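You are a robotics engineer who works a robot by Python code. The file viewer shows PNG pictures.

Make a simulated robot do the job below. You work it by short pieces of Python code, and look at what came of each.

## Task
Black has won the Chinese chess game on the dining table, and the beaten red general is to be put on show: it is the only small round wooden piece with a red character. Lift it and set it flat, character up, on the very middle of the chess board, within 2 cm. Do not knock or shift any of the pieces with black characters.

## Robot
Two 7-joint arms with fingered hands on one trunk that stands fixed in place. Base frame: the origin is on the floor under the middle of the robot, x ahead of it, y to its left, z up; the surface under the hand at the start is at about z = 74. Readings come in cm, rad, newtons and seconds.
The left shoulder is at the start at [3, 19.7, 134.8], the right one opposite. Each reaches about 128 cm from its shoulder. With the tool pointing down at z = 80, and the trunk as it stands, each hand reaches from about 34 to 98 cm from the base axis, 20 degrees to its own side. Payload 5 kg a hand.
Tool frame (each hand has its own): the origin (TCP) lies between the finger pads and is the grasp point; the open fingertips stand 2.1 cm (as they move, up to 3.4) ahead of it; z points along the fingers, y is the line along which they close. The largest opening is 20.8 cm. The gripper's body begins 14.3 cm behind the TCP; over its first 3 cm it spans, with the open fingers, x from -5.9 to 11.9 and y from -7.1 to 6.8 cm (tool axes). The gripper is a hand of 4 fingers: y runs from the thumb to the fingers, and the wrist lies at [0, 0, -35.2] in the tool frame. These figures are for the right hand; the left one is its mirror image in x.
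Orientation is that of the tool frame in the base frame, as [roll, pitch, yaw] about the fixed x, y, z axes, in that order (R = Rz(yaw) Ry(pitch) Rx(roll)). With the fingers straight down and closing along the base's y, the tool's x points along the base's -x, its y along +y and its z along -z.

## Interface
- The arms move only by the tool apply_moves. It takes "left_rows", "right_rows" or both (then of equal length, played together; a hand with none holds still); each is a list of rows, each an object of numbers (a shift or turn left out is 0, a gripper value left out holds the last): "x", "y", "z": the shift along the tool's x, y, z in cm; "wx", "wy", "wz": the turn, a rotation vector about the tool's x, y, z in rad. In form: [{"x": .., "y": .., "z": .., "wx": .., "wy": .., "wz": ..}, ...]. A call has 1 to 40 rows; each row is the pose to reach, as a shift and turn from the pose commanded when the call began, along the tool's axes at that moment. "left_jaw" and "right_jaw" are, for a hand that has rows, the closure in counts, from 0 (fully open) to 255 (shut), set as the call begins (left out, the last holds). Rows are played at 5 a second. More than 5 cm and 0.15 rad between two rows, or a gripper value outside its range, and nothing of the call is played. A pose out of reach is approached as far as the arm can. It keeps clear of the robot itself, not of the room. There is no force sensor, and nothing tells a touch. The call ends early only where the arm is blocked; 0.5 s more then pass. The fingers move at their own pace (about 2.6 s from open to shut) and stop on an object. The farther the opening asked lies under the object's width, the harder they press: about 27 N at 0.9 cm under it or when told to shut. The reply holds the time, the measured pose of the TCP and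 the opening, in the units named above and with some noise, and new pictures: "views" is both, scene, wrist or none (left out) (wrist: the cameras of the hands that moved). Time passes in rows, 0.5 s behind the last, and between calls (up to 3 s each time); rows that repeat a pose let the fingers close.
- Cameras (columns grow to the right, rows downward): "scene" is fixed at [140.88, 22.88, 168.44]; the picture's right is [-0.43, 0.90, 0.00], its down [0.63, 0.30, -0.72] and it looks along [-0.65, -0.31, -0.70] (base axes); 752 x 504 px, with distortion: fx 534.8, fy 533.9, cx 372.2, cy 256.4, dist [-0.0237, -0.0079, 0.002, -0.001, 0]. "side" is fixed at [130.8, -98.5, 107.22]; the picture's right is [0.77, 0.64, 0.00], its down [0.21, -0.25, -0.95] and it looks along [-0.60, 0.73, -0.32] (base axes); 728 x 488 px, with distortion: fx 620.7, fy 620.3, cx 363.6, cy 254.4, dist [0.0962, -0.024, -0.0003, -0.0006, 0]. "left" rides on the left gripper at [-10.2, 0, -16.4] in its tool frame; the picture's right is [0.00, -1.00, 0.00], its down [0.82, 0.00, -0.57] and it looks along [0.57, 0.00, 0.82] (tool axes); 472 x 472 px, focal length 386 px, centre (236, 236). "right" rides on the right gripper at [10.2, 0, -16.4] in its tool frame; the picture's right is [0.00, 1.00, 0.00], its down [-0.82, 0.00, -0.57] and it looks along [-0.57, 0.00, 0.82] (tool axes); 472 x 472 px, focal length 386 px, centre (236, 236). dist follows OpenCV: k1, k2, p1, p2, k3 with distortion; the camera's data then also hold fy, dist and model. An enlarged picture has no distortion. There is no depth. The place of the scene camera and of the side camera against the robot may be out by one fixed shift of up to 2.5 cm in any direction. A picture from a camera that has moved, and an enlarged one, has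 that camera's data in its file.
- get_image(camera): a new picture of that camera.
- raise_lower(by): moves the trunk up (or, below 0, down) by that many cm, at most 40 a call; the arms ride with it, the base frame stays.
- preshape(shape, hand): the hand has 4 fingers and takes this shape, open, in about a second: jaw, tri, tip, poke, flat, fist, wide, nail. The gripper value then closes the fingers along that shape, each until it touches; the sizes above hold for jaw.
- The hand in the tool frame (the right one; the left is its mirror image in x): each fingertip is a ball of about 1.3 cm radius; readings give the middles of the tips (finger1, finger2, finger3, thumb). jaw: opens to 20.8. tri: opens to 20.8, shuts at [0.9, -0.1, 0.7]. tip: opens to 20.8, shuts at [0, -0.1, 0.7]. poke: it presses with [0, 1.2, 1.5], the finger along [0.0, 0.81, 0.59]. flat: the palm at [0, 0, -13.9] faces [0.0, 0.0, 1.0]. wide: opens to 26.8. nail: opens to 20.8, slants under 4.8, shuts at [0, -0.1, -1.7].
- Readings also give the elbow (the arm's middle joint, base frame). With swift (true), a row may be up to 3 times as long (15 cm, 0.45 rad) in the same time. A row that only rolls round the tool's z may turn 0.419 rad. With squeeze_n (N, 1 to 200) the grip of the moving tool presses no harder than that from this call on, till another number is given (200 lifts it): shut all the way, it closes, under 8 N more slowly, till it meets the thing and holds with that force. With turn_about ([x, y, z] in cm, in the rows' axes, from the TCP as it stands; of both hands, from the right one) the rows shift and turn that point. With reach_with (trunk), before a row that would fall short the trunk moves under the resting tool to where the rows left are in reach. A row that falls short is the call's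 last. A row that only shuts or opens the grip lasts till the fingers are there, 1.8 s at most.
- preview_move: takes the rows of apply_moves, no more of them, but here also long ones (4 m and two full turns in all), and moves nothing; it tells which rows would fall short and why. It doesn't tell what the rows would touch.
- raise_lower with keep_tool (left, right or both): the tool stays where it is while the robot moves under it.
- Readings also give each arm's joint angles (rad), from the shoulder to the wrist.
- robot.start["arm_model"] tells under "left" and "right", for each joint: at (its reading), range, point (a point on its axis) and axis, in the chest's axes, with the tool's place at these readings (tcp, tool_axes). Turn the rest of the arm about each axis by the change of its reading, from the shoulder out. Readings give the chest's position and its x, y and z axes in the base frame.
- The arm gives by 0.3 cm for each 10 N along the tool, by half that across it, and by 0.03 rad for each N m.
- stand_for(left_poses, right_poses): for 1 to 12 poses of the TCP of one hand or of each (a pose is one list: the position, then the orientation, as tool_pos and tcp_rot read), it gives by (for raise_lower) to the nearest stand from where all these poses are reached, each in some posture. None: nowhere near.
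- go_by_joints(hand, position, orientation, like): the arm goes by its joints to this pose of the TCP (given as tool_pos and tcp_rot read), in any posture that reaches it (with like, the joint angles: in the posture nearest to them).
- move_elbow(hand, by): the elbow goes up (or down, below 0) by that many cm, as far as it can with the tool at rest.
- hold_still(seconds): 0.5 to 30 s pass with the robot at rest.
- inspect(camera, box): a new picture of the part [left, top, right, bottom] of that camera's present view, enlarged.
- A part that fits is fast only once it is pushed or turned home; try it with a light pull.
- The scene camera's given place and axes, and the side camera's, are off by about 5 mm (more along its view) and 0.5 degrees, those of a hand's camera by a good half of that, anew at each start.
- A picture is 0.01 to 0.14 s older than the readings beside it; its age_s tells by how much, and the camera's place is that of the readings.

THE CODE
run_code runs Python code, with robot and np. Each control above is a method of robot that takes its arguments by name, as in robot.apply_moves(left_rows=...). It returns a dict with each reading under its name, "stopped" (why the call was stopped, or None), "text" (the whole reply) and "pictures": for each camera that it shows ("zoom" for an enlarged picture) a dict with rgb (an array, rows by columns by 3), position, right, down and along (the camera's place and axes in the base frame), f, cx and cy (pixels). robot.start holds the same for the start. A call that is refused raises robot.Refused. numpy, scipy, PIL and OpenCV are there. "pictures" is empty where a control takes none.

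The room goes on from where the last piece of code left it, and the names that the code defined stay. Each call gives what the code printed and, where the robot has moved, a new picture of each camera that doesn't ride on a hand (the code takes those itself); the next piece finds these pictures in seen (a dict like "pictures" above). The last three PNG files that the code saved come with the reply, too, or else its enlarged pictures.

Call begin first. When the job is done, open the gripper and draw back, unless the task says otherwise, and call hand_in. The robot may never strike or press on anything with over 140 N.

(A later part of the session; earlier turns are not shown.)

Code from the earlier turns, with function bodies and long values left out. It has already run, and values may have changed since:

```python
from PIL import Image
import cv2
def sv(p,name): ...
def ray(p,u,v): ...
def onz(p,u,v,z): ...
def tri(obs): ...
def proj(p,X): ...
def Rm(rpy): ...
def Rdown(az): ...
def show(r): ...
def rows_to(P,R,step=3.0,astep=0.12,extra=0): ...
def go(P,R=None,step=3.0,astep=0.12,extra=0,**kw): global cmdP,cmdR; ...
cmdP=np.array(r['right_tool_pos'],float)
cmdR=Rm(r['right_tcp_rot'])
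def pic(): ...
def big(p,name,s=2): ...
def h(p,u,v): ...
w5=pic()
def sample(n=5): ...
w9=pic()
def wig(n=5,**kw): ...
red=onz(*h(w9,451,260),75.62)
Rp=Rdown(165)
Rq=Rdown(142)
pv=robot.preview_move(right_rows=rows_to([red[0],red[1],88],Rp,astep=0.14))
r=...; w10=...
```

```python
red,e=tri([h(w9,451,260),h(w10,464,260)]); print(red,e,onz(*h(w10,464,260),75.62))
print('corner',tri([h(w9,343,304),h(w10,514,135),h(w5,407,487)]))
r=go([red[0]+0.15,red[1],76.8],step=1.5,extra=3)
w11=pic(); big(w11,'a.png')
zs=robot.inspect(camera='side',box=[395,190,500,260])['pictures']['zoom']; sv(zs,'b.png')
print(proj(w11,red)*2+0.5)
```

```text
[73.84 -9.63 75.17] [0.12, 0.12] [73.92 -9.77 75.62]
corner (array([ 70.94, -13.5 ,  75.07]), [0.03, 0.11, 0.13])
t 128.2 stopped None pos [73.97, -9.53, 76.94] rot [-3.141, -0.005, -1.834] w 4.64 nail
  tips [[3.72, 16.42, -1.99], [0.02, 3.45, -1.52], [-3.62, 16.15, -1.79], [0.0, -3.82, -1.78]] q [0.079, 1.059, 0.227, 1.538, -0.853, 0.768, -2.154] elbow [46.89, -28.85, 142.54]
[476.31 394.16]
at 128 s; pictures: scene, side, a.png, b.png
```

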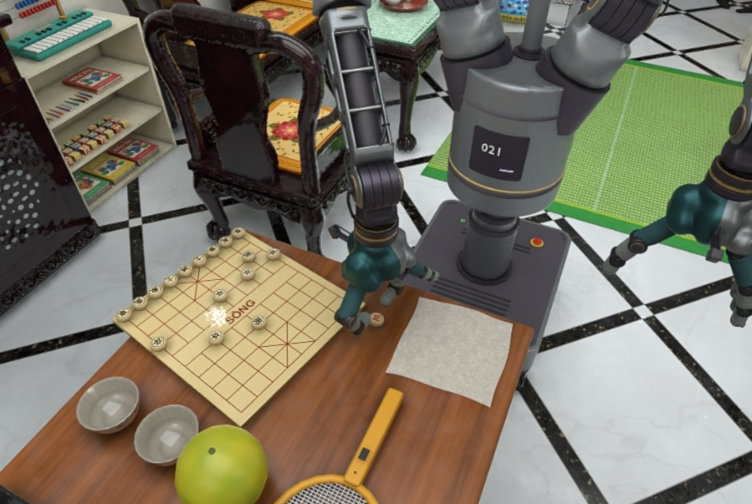

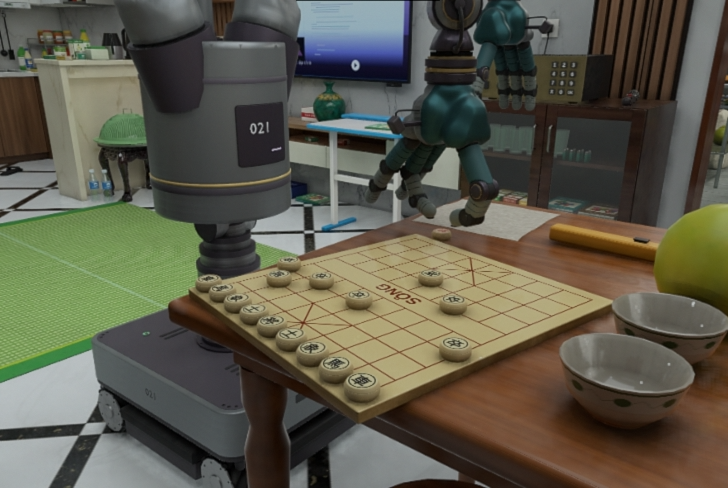

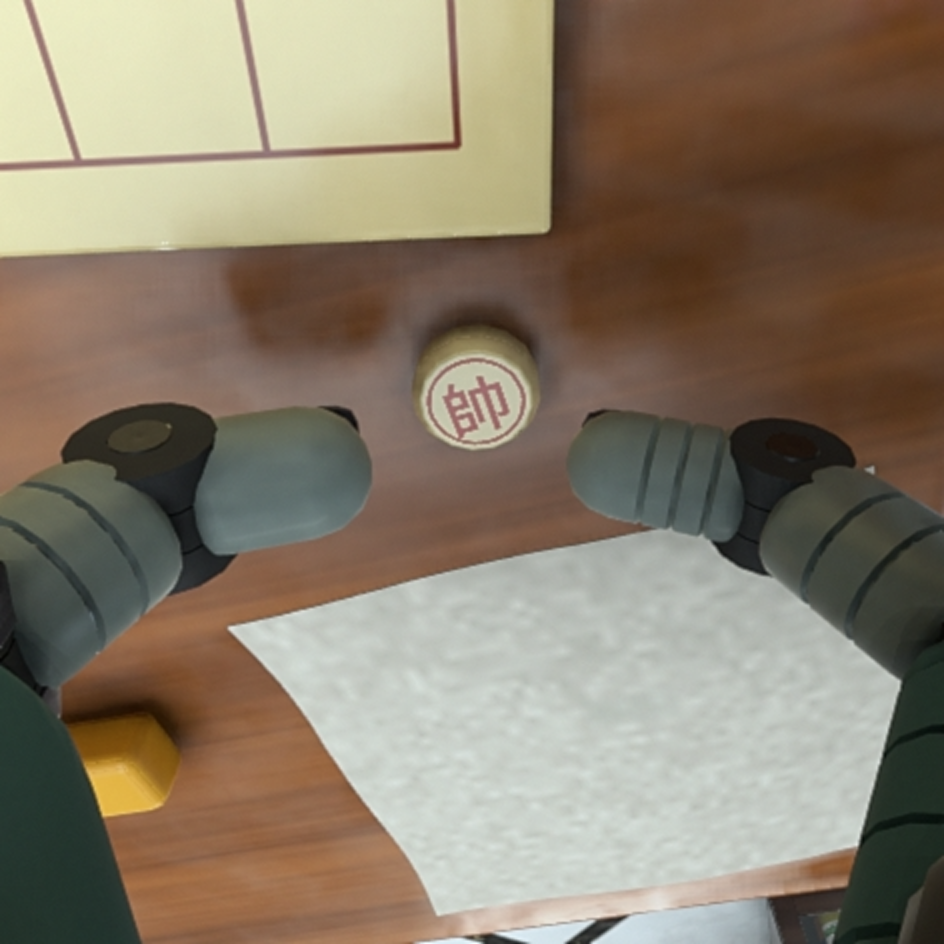

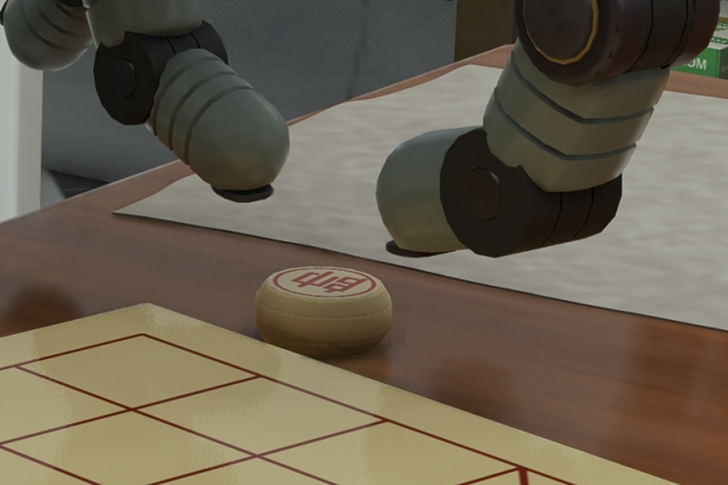

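```python
X,e=tri([h(w9,451,260),h(w10,464,260),h(w11,476,402)]); print(X,e)
X=onz(*h(w11,476,402),75.5); print(X)
off=np.array(r['right_tool_pos'])-cmdP; print(off)
tgt=np.array([X[0],X[1],73.95])-off
r=go(tgt,step=0.5,extra=3)
w12=pic(); big(w12,'a.png')
zs=robot.inspect(camera='side',box=[400,200,490,260])['pictures']['zoom']; sv(zs,'b.png')
```

```text
[73.84 -9.6  75.37] [0.15, 0.14, 0.09]
[73.86 -9.58 75.5 ]
[-0.02  0.1   0.14]
t 130.1 stopped None pos [73.64, -9.68, 73.95] rot [-3.141, -0.005, -1.832] w 4.64 nail
  tips [[3.72, 16.42, -1.99], [0.02, 3.45, -1.52], [-3.62, 16.15, -1.79], [0.0, -3.82, -1.78]] q [0.082, 1.101, 0.208, 1.525, -0.873, 0.733, -2.143] elbow [47.43, -28.62, 140.44]
at 130 s; pictures: scene, side, a.png, b.png
```

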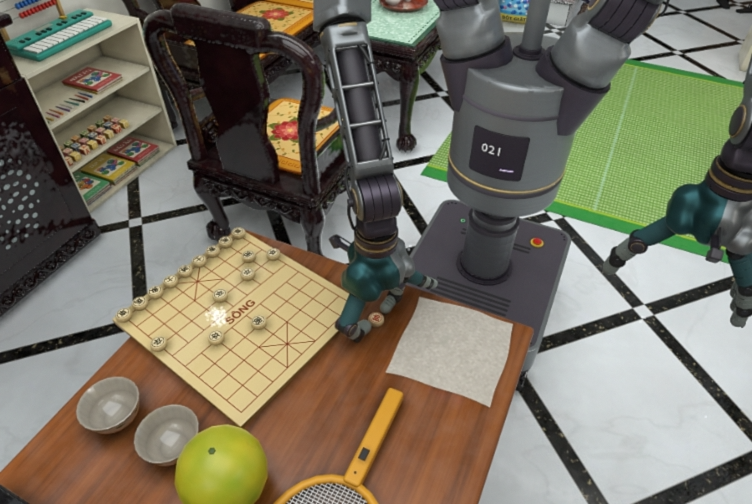

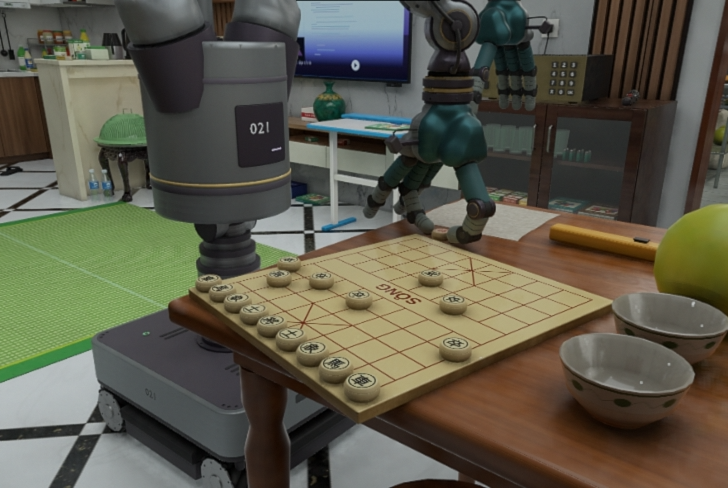

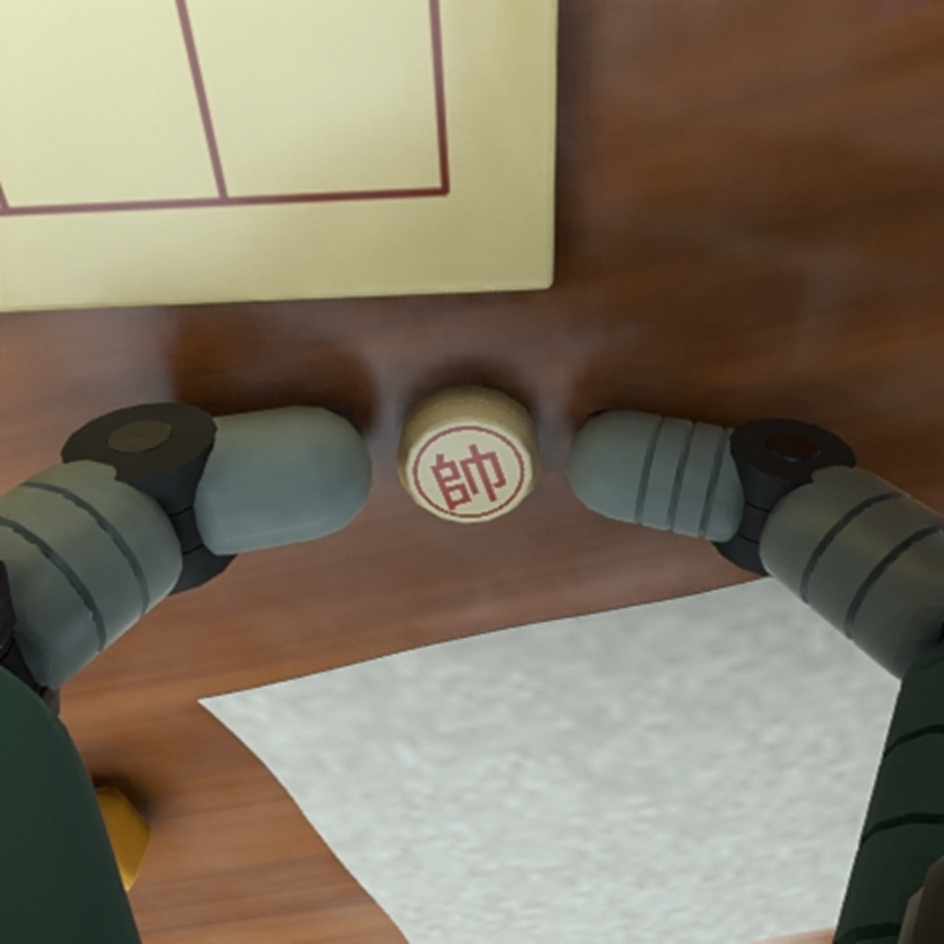

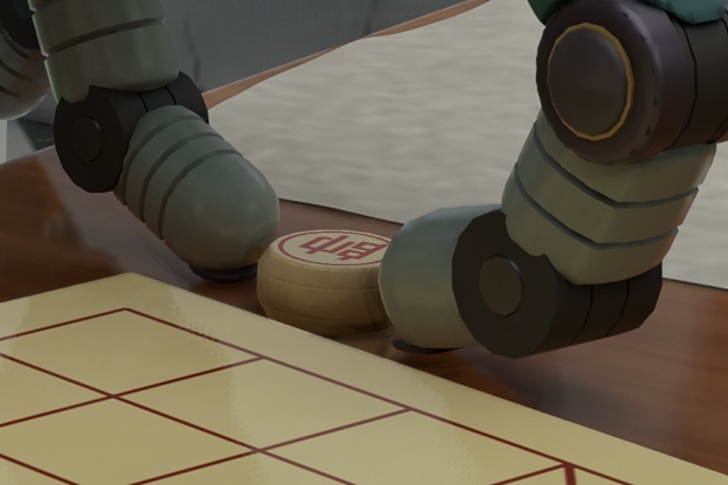

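```python
print(cmdP)
for i in range(3):
    r=go(cmdP-[0,0,0.12],extra=1); print(cmdP)
w13=pic(); big(w13,'a.png')
zs=robot.inspect(camera='side',box=[400,200,490,260])['pictures']['zoom']; sv(zs,'b.png')
```

```text
[73.88 -9.68 73.81]
t 130.9 stopped None pos [73.71, -9.63, 73.76] rot [-3.141, -0.005, -1.834] w 4.66 nail
  tips [[3.72, 16.42, -1.99], [0.02, 3.45, -1.52], [-3.62, 16.15, -1.79], [0.0, -3.82, -1.78]] q [0.082, 1.103, 0.208, 1.524, -0.873, 0.733, -2.145] elbow [47.68, -28.67, 140.43]
[73.88 -9.68 73.69]
t 131.4 stopped None pos [73.71, -9.6, 73.71] rot [-3.141, -0.005, -1.834] w 4.66 nail
  tips [[3.72, 16.42, -1.99], [-0.03, 3.53, -1.61], [-3.62, 16.15, -1.79], [0.0, -3.82, -1.78]] q [0.082, 1.105, 0.208, 1.522, -0.873, 0.733, -2.143] elbow [47.62, -28.43, 140.42]
[73.88 -9.68 73.57]
t 131.9 stopped None pos [73.69, -9.71, 73.65] rot [-3.141, -0.005, -1.832] w 4.7 nail
  tips [[3.72, 16.42, -1.99], [-0.03, 3.53, -1.61], [-3.62, 16.15, -1.79], [0.0, -3.82, -1.78]] q [0.082, 1.107, 0.208, 1.52, -0.873, 0.733, -2.145] elbow [47.59, -28.43, 140.29]
[73.88 -9.68 73.45]
at 132 s; pictures: scene, side, a.png, b.png
```

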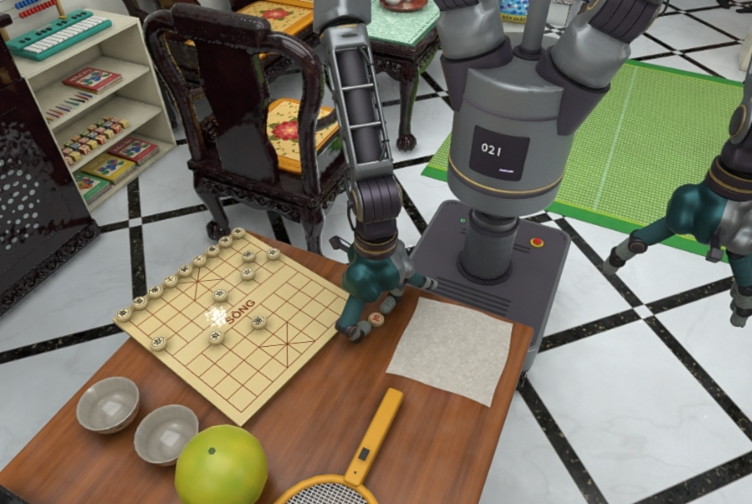

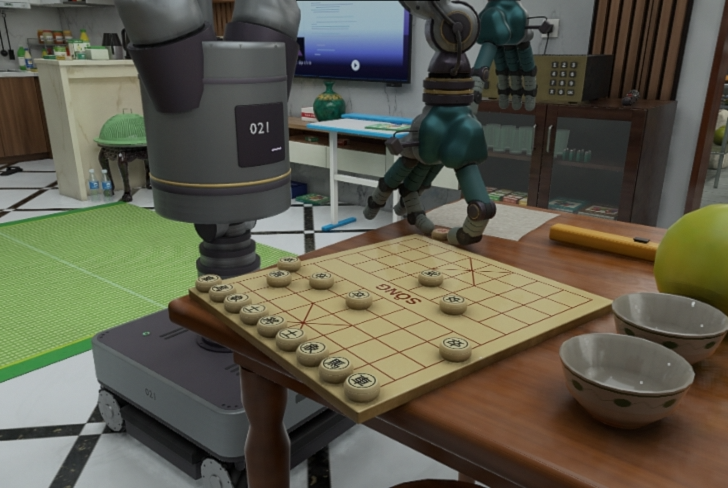

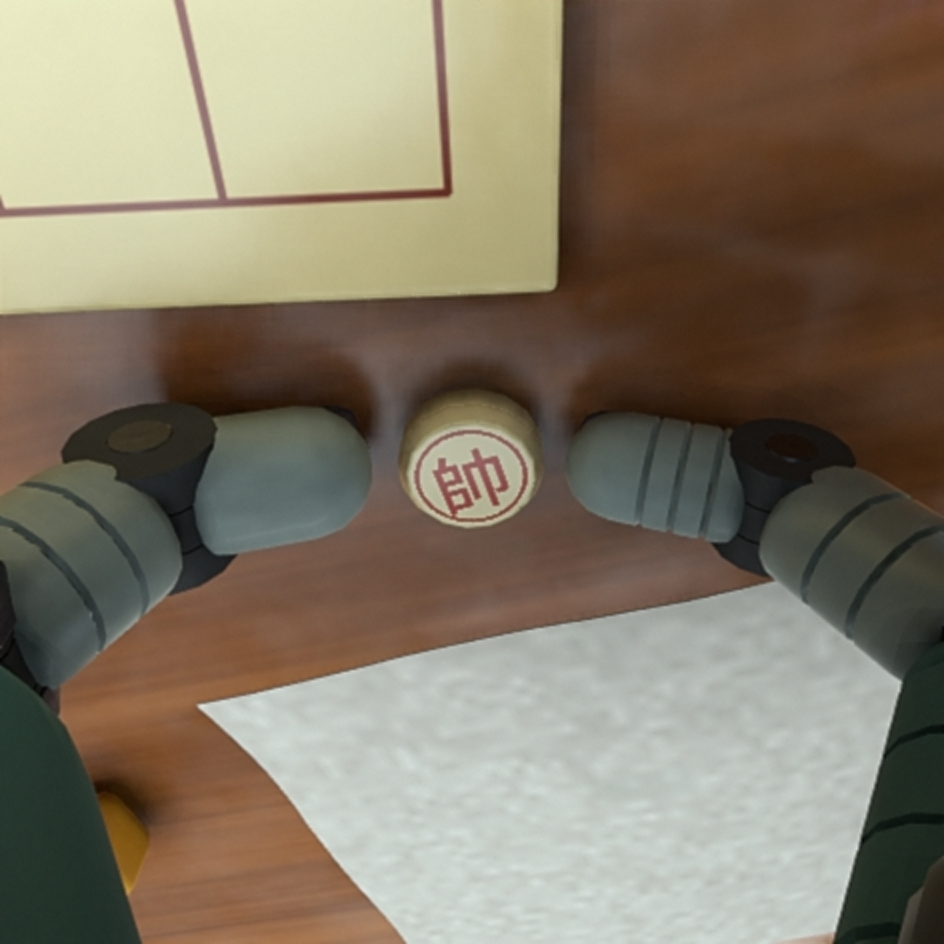

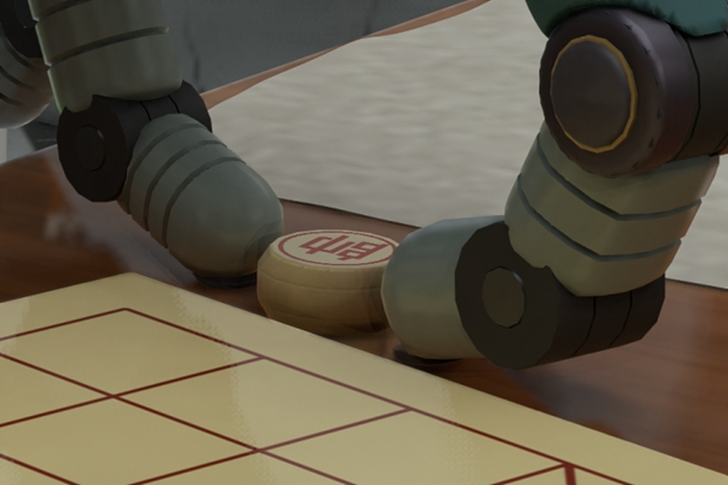

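```python
r=go(cmdP+cmdR@np.array([-0.12,0,0]),extra=1)
r=go(cmdP,extra=9,right_jaw=255,squeeze_n=3)
w14=pic(); big(w14,'a.png')
Pg=cmdP.copy(); rg=r
r=go(cmdP+[0,0,1.7],step=0.4,extra=2)
w15=pic(); big(w15,'b.png')
zs=robot.inspect(camera='side',box=[400,195,490,255])['pictures']['zoom']; sv(zs,'c.png')
```

```text
t 132.5 stopped None pos [73.85, -9.56, 73.64] rot [3.14, -0.005, -1.832] w 4.48 nail
  tips [[3.72, 16.42, -1.99], [-0.03, 3.53, -1.61], [-3.62, 16.15, -1.79], [0.0, -3.82, -1.78]] q [0.084, 1.108, 0.209, 1.515, -0.871, 0.737, -2.149] elbow [47.47, -28.38, 140.08]
t 134.6 stopped None pos [73.69, -9.6, 73.61] rot [3.129, 0.0, -1.828] w 3.09 nail
  tips [[3.69, 14.6, -0.54], [0.06, 2.76, -1.65], [-3.75, 15.37, -1.1], [-0.01, -3.19, -1.9]] q [0.091, 1.112, 0.218, 1.51, -0.86, 0.747, -2.162] elbow [47.66, -28.76, 140.15]
t 136.5 stopped None pos [73.71, -9.65, 75.37] rot [-3.142, -0.003, -1.832] w 2.02 nail
  tips [[3.74, 16.27, -1.88], [-0.02, 2.05, -1.63], [-3.72, 16.44, -1.87], [0.06, -2.58, -1.82]] q [0.08, 1.082, 0.216, 1.532, -0.864, 0.747, -2.147] elbow [47.27, -28.84, 141.39]
at 137 s; pictures: scene, side, a.png, b.png, c.png
```

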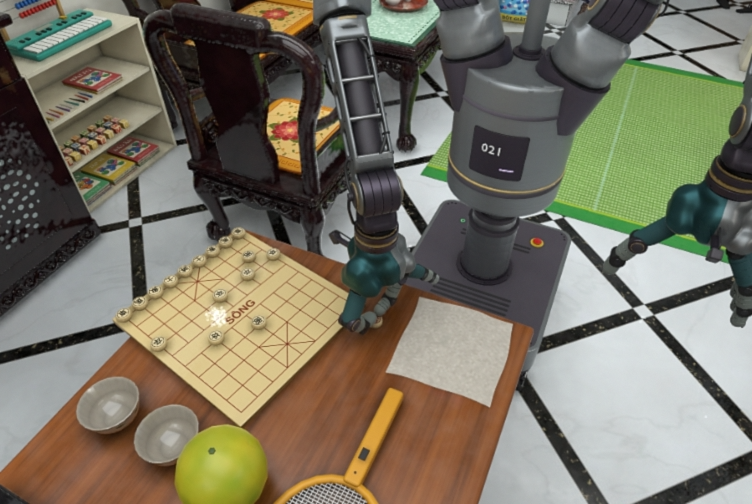

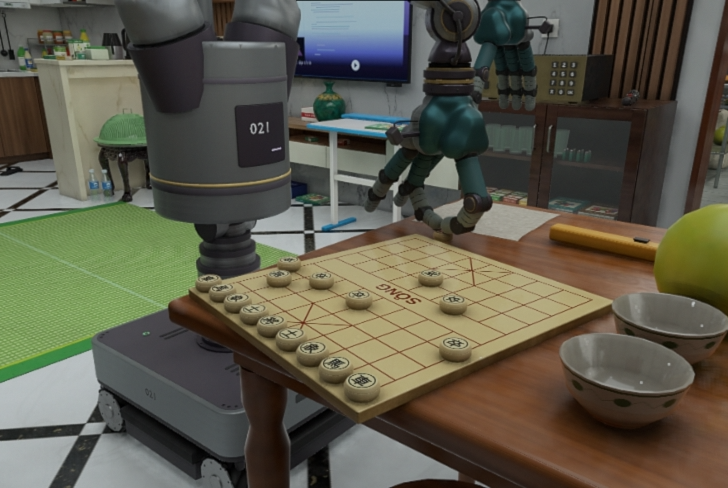

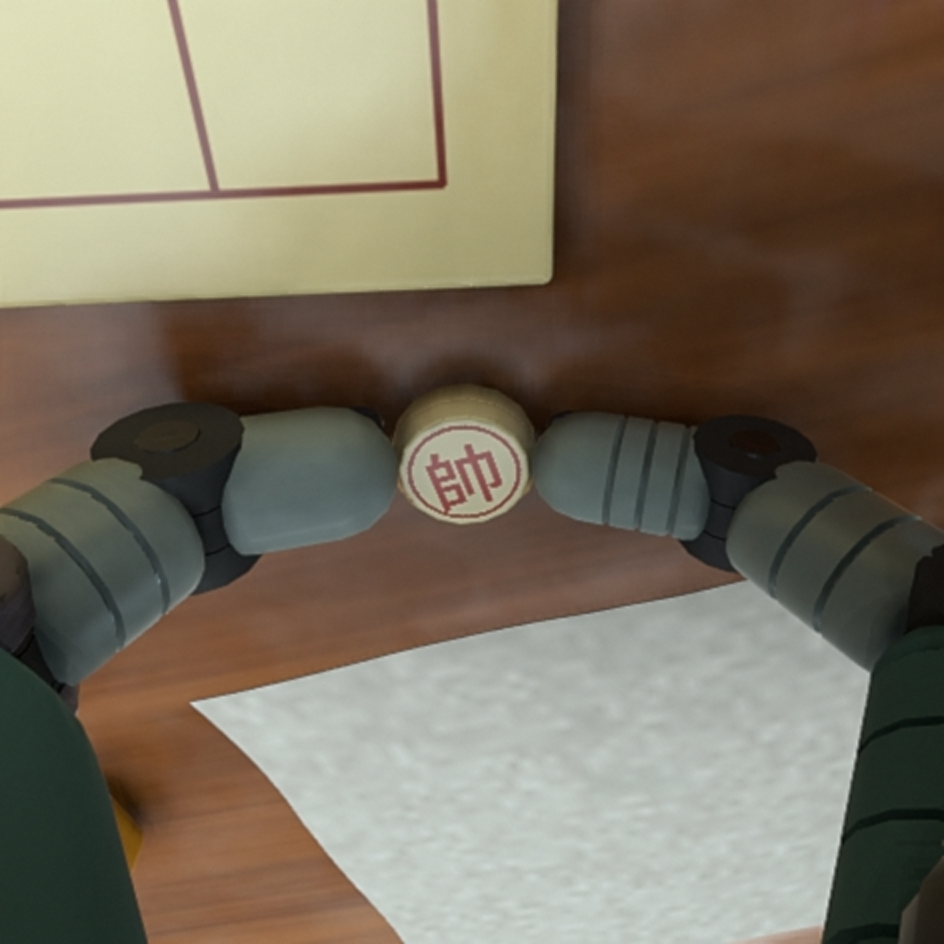

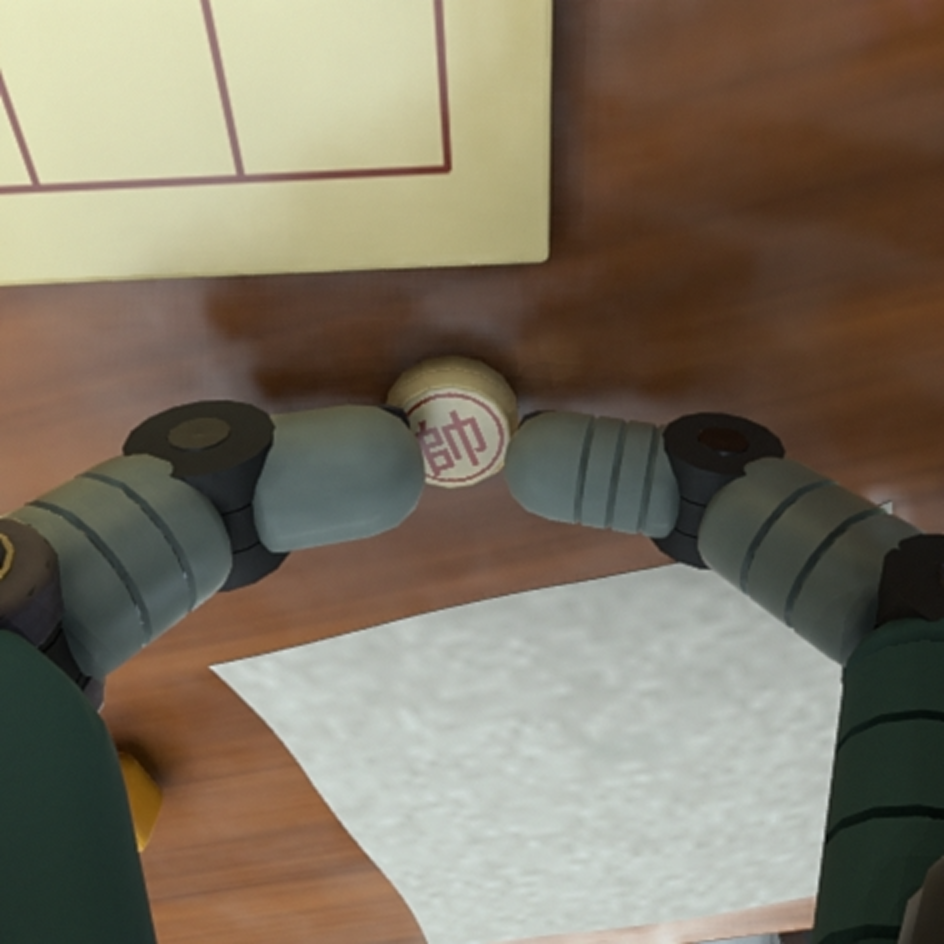

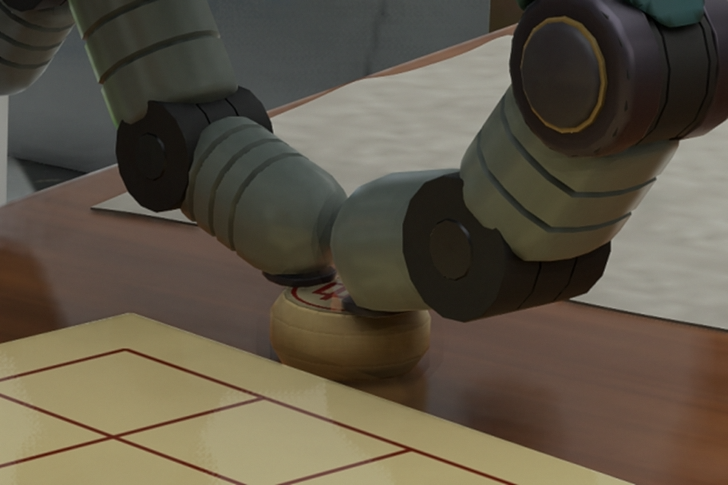

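```python
r=go(cmdP+[0,0,0.5],extra=4,right_jaw=200)
def redc(p):
    im=np.array(p['rgb']).astype(float)
    # bright top face + red ring near picture centre
    R_,G_,B_=im[...,0],im[...,1],im[...,2]
    face=((G_>0.85*R_)&(R_>B_*1.12)&(R_>120)).astype(np.uint8)
    face=cv2.morphologyEx(face,cv2.MORPH_CLOSE,np.ones((5,5),np.uint8))
    return face
w16=pic(); big(w16,'a.png')
print(onz(*h(w14,465,470),75.5),onz(*h(w15,454,436),75.5))
X=onz(*h(w15,454,436),75.5); print(proj(w16,X)*2+0.5)
```

```text
t 138.2 stopped None pos [73.74, -9.59, 75.55] rot [-3.142, -0.003, -1.832] w 4.61 nail
  tips [[3.66, 16.46, -1.87], [0.03, 3.53, -1.62], [-3.72, 16.42, -1.98], [0.0, -3.77, -1.82]] q [0.079, 1.075, 0.218, 1.536, -0.862, 0.75, -2.147] elbow [47.02, -28.69, 141.6]
[73.81 -9.66 75.5 ] [74.2  -9.77 75.5 ]
[457.18 426.65]
at 138 s; pictures: scene, side, a.png
```

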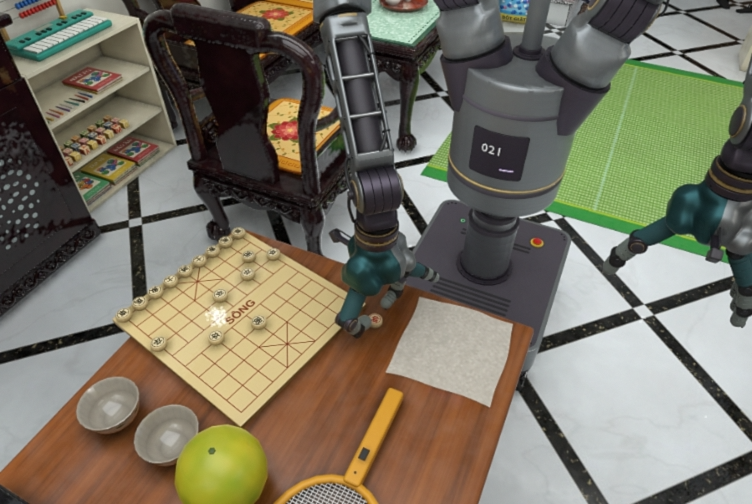

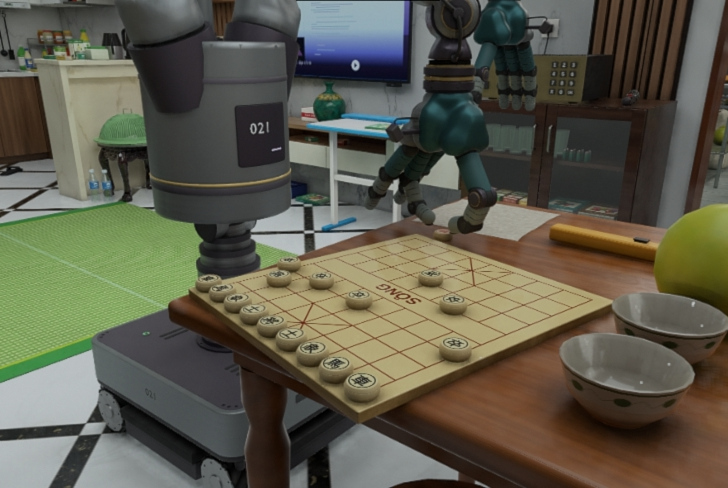

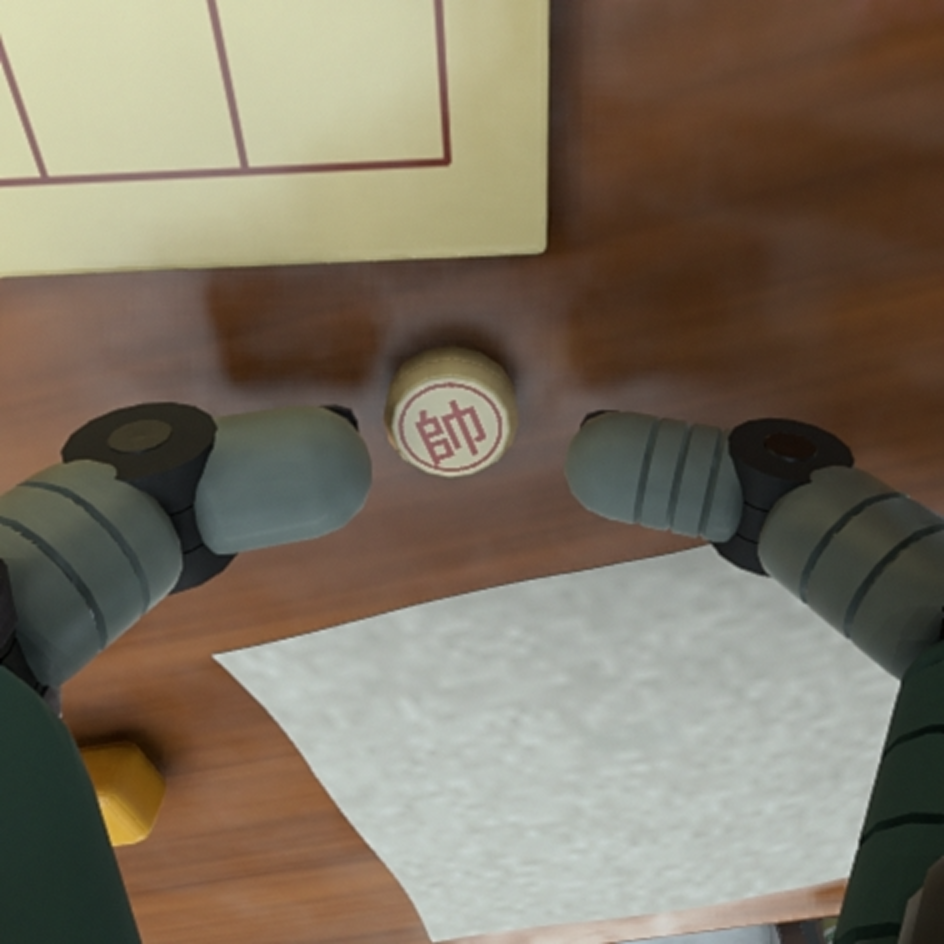

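```python
X=onz(*h(w16,450,427),75.5); print(X)
off=np.array(r['right_tool_pos'])-cmdP; print(off)
r=go([X[0]+0.15,X[1]+0.0,cmdP[2]],extra=1)
r=go([cmdP[0],cmdP[1],73.62],step=0.5,extra=2)
def crop(p,box=(150,170,320,290),s=3):
    im=np.array(p['rgb'],dtype=np.uint8)[box[1]:box[3],box[0]:box[2]]
    return cv2.resize(im,None,fx=s,fy=s,interpolation=cv2.INTER_CUBIC)
def sidez(box=(415,212,475,252)):
    return cv2.resize(np.array(robot.inspect(camera='side',box=list(box))['pictures']['zoom']['rgb'],dtype=np.uint8),(540,360),interpolation=cv2.INTER_AREA)
fr=[]
def snap(): fr.append(np.hstack([crop(pic()),sidez()]))
snap()
r=go(cmdP,extra=14,right_jaw=255,squeeze_n=3); snap()
for i in range(4):
    r=go(cmdP+[0,0,0.2],extra=2); snap()
    if r['right_grip_width']<2.7: break
Image.fromarray(np.vstack(fr[:3])).save('a.png')
if len(fr)>3: Image.fromarray(np.vstack(fr[3:])).save('b.png')
```

```text
[74.38 -9.81 75.5 ]
[-0.17 -0.02 -0.1 ]
t 138.8 stopped None pos [74.5, -9.79, 75.74] rot [3.14, -0.005, -1.832] w 4.64 nail
  tips [[3.66, 16.46, -1.87], [0.03, 3.53, -1.62], [-3.72, 16.42, -1.98], [0.0, -3.77, -1.82]] q [0.086, 1.084, 0.225, 1.511, -0.853, 0.768, -2.166] elbow [47.27, -28.51, 141.4]
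t 140.4 stopped None pos [74.4, -9.84, 73.81] rot [-3.14, -0.003, -1.832] w 4.64 nail
  tips [[3.66, 16.46, -1.87], [0.03, 3.53, -1.62], [-3.72, 16.42, -1.98], [0.0, -3.77, -1.82]] q [0.086, 1.112, 0.213, 1.501, -0.867, 0.744, -2.157] elbow [48.05, -28.57, 140.0]
t 144.2 stopped None pos [74.34, -9.9, 73.88] rot [3.126, -0.002, -1.83] w 2.9 nail
  tips [[3.72, 14.7, -0.63], [0.04, 2.56, -1.55], [-3.67, 15.16, -0.82], [-0.02, -3.21, -1.95]] q [0.096, 1.115, 0.225, 1.487, -0.852, 0.764, -2.18] elbow [47.53, -29.09, 139.79]
t 144.9 stopped None pos [74.29, -9.77, 74.05] rot [3.13, -0.002, -1.831] w 2.86 nail
  tips [[3.72, 14.7, -0.63], [0.04, 2.56, -1.55], [-3.64, 14.92, -0.8], [-0.02, -3.21, -1.95]] q [0.094, 1.114, 0.225, 1.491, -0.853, 0.764, -2.176] elbow [47.75, -28.83, 140.01]
t 145.7 stopped None pos [74.32, -9.82, 74.37] rot [3.132, -0.001, -1.828] w 2.78 nail
  tips [[3.72, 14.57, -0.64], [-0.03, 2.41, -1.65], [-3.75, 14.9, -0.71], [-0.03, -3.24, -1.8]] q [0.093, 1.11, 0.223, 1.494, -0.855, 0.763, -2.175] elbow [47.84, -28.67, 139.85]
t 146.4 stopped None pos [74.4, -9.84, 74.43] rot [3.136, -0.001, -1.832] w 2.66 nail
  tips [[3.71, 14.61, -0.47], [-0.02, 2.41, -1.62], [-3.71, 14.73, -0.72], [-0.03, -3.07, -1.75]] q [0.091, 1.105, 0.222, 1.499, -0.857, 0.757, -2.169] elbow [47.42, -28.76, 140.12]
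at 146 s; pictures: scene, side, a.png, b.png
```

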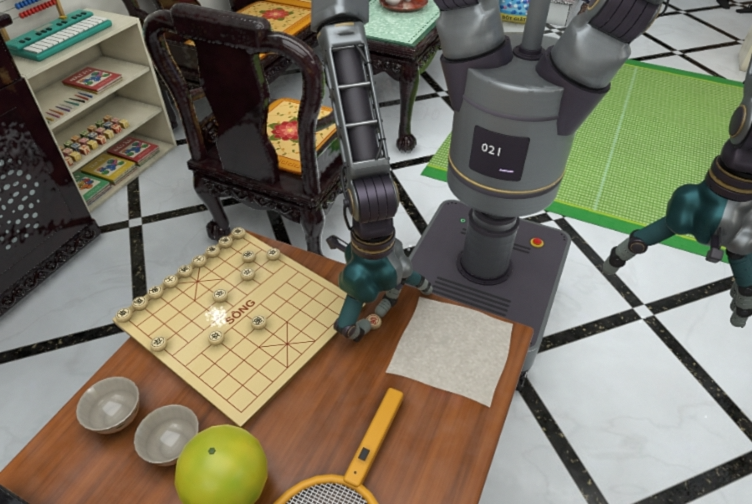

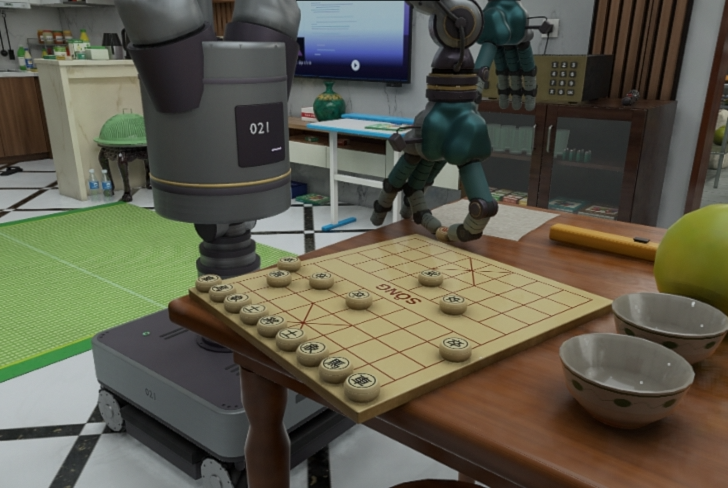

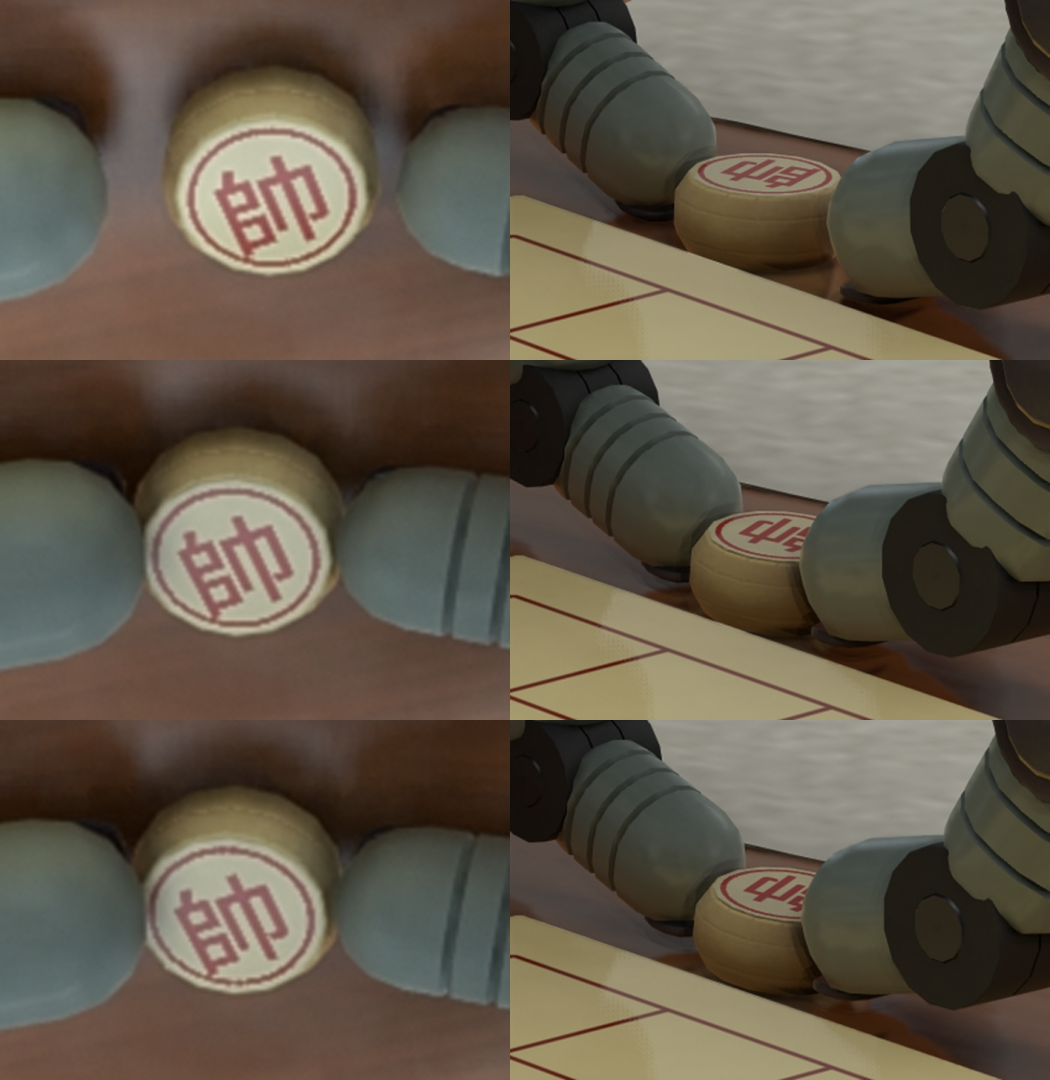

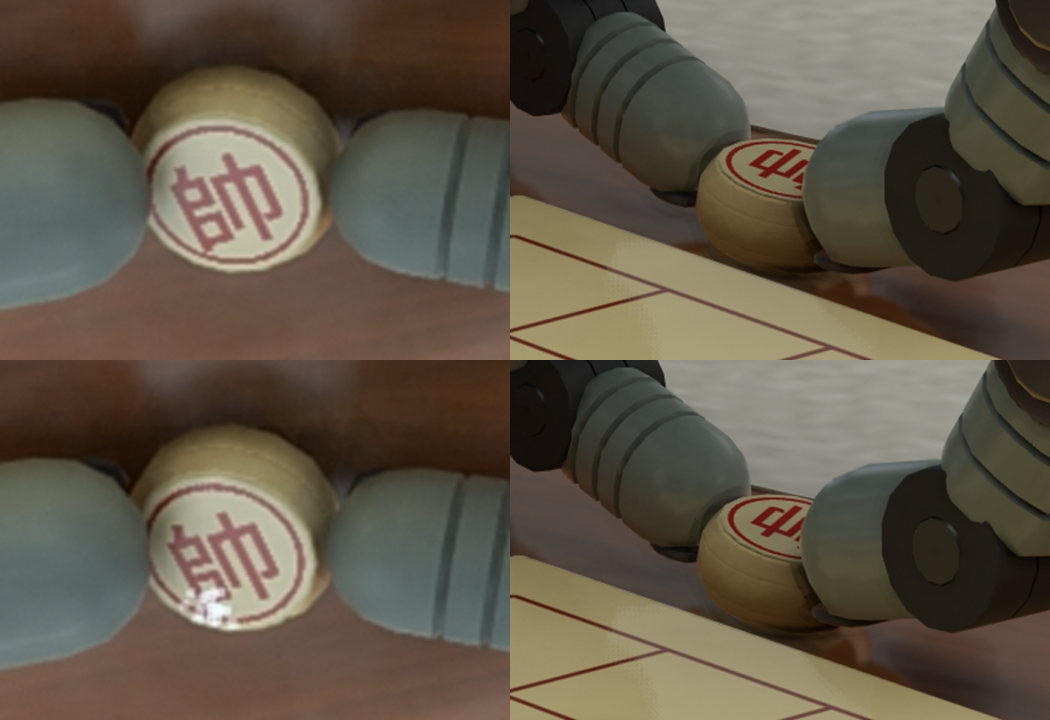

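```python
fr=[]
r=robot.hold_still(seconds=2); show(r); snap()
r=go(cmdP+[0,0,0.2],extra=2); snap()
r=go(cmdP+[0,0,0.2],extra=2); snap()
Image.fromarray(np.vstack(fr[:3])).save('a.png')
```

```text
t 148.4 stopped None pos [74.41, -9.85, 74.43] rot [3.136, -0.001, -1.832] w 2.66 nail
  tips [[3.71, 14.61, -0.47], [-0.02, 2.41, -1.62], [-3.71, 14.73, -0.72], [-0.03, -3.07, -1.75]] q [0.091, 1.105, 0.222, 1.499, -0.857, 0.759, -2.169] elbow [47.42, -28.76, 140.12]
t 149.1 stopped None pos [74.35, -9.71, 74.47] rot [3.14, -0.004, -1.831] w 2.64 nail
  tips [[3.71, 14.61, -0.47], [0.05, 2.25, -1.57], [-3.68, 14.66, -0.57], [-0.03, -3.07, -1.75]] q [0.087, 1.103, 0.22, 1.499, -0.859, 0.757, -2.166] elbow [47.34, -28.47, 140.43]
t 149.8 stopped None pos [74.55, -9.83, 74.77] rot [3.14, -0.003, -1.831] w 2.64 nail
  tips [[3.71, 14.61, -0.47], [0.05, 2.25, -1.57], [-3.72, 14.61, -0.52], [-0.03, -3.07, -1.75]] q [0.086, 1.1, 0.22, 1.503, -0.86, 0.756, -2.164] elbow [47.41, -28.52, 140.28]
at 150 s; pictures: scene, side, a.png
```

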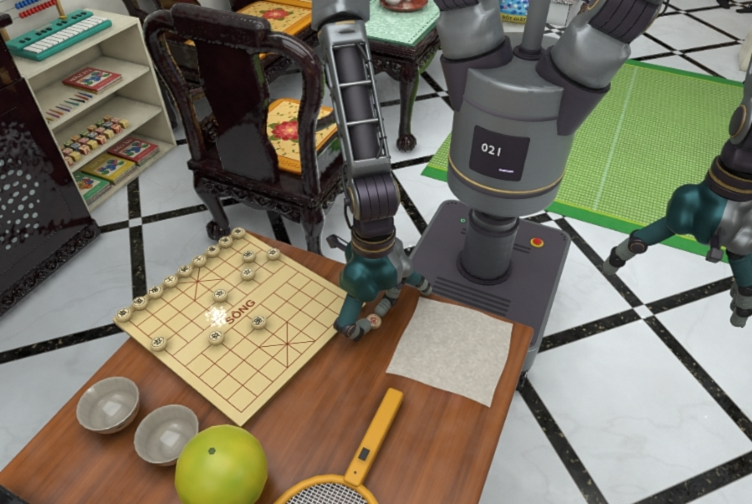

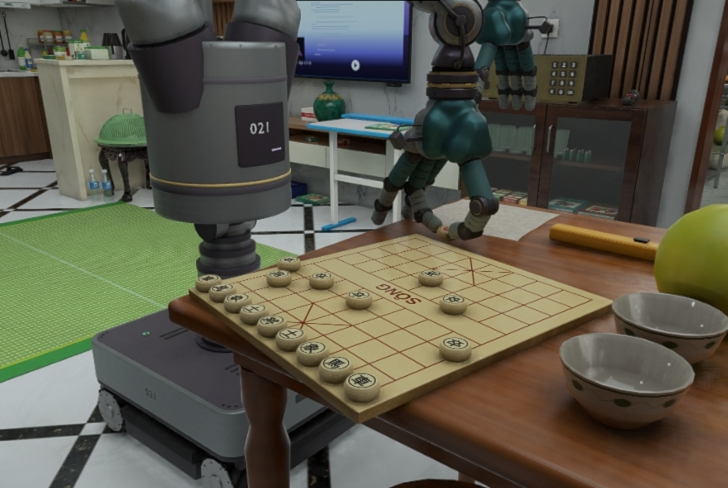

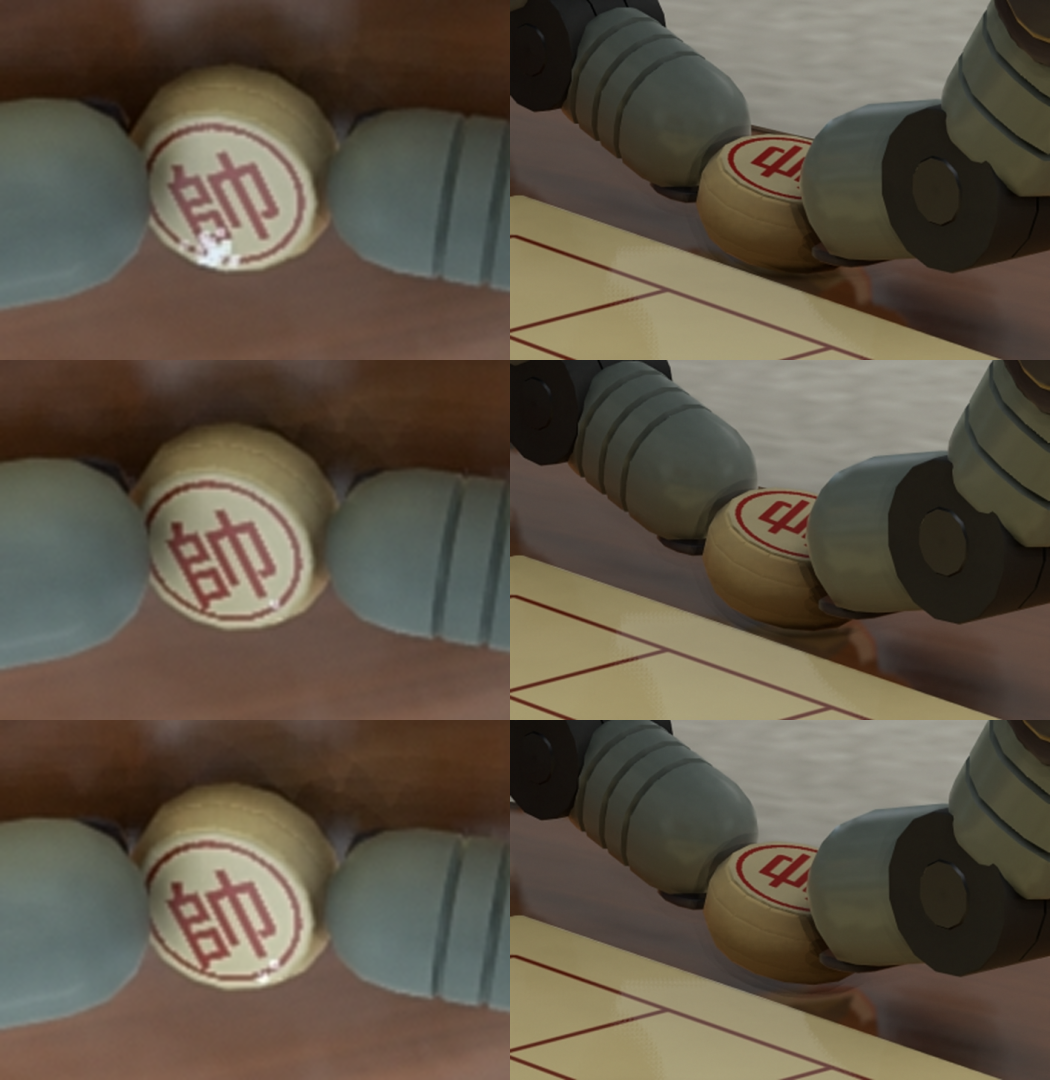

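```python
fr=[]
r=go(cmdP+[0,0,0.8],step=0.15,extra=2); snap()
r=robot.hold_still(seconds=5); show(r); snap()
r=robot.hold_still(seconds=10); show(r); snap()
Image.fromarray(np.vstack(fr[:3])).save('a.png')
```

```text
t 151.7 stopped None pos [74.43, -9.78, 75.37] rot [3.14, -0.003, -1.833] w 2.59 nail
  tips [[3.71, 14.61, -0.47], [-0.01, 2.42, -1.59], [-3.72, 14.61, -0.52], [-0.03, -3.07, -1.75]] q [0.086, 1.087, 0.222, 1.511, -0.859, 0.761, -2.162] elbow [47.28, -28.76, 140.86]
t 156.7 stopped None pos [74.44, -9.75, 75.4] rot [3.14, -0.003, -1.833] w 2.57 nail
  tips [[3.71, 14.61, -0.47], [-0.01, 2.42, -1.59], [-3.72, 14.61, -0.52], [-0.03, -3.07, -1.75]] q [0.084, 1.086, 0.222, 1.511, -0.859, 0.761, -2.162] elbow [47.28, -28.76, 140.86]
t 166.7 stopped None pos [74.43, -9.75, 75.4] rot [3.14, -0.003, -1.833] w 2.57 nail
  tips [[3.71, 14.61, -0.47], [-0.01, 2.42, -1.59], [-3.72, 14.61, -0.52], [-0.03, -3.07, -1.75]] q [0.084, 1.086, 0.222, 1.511, -0.859, 0.761, -2.162] elbow [47.28, -28.76, 140.86]
at 167 s; pictures: scene, side, a.png
```

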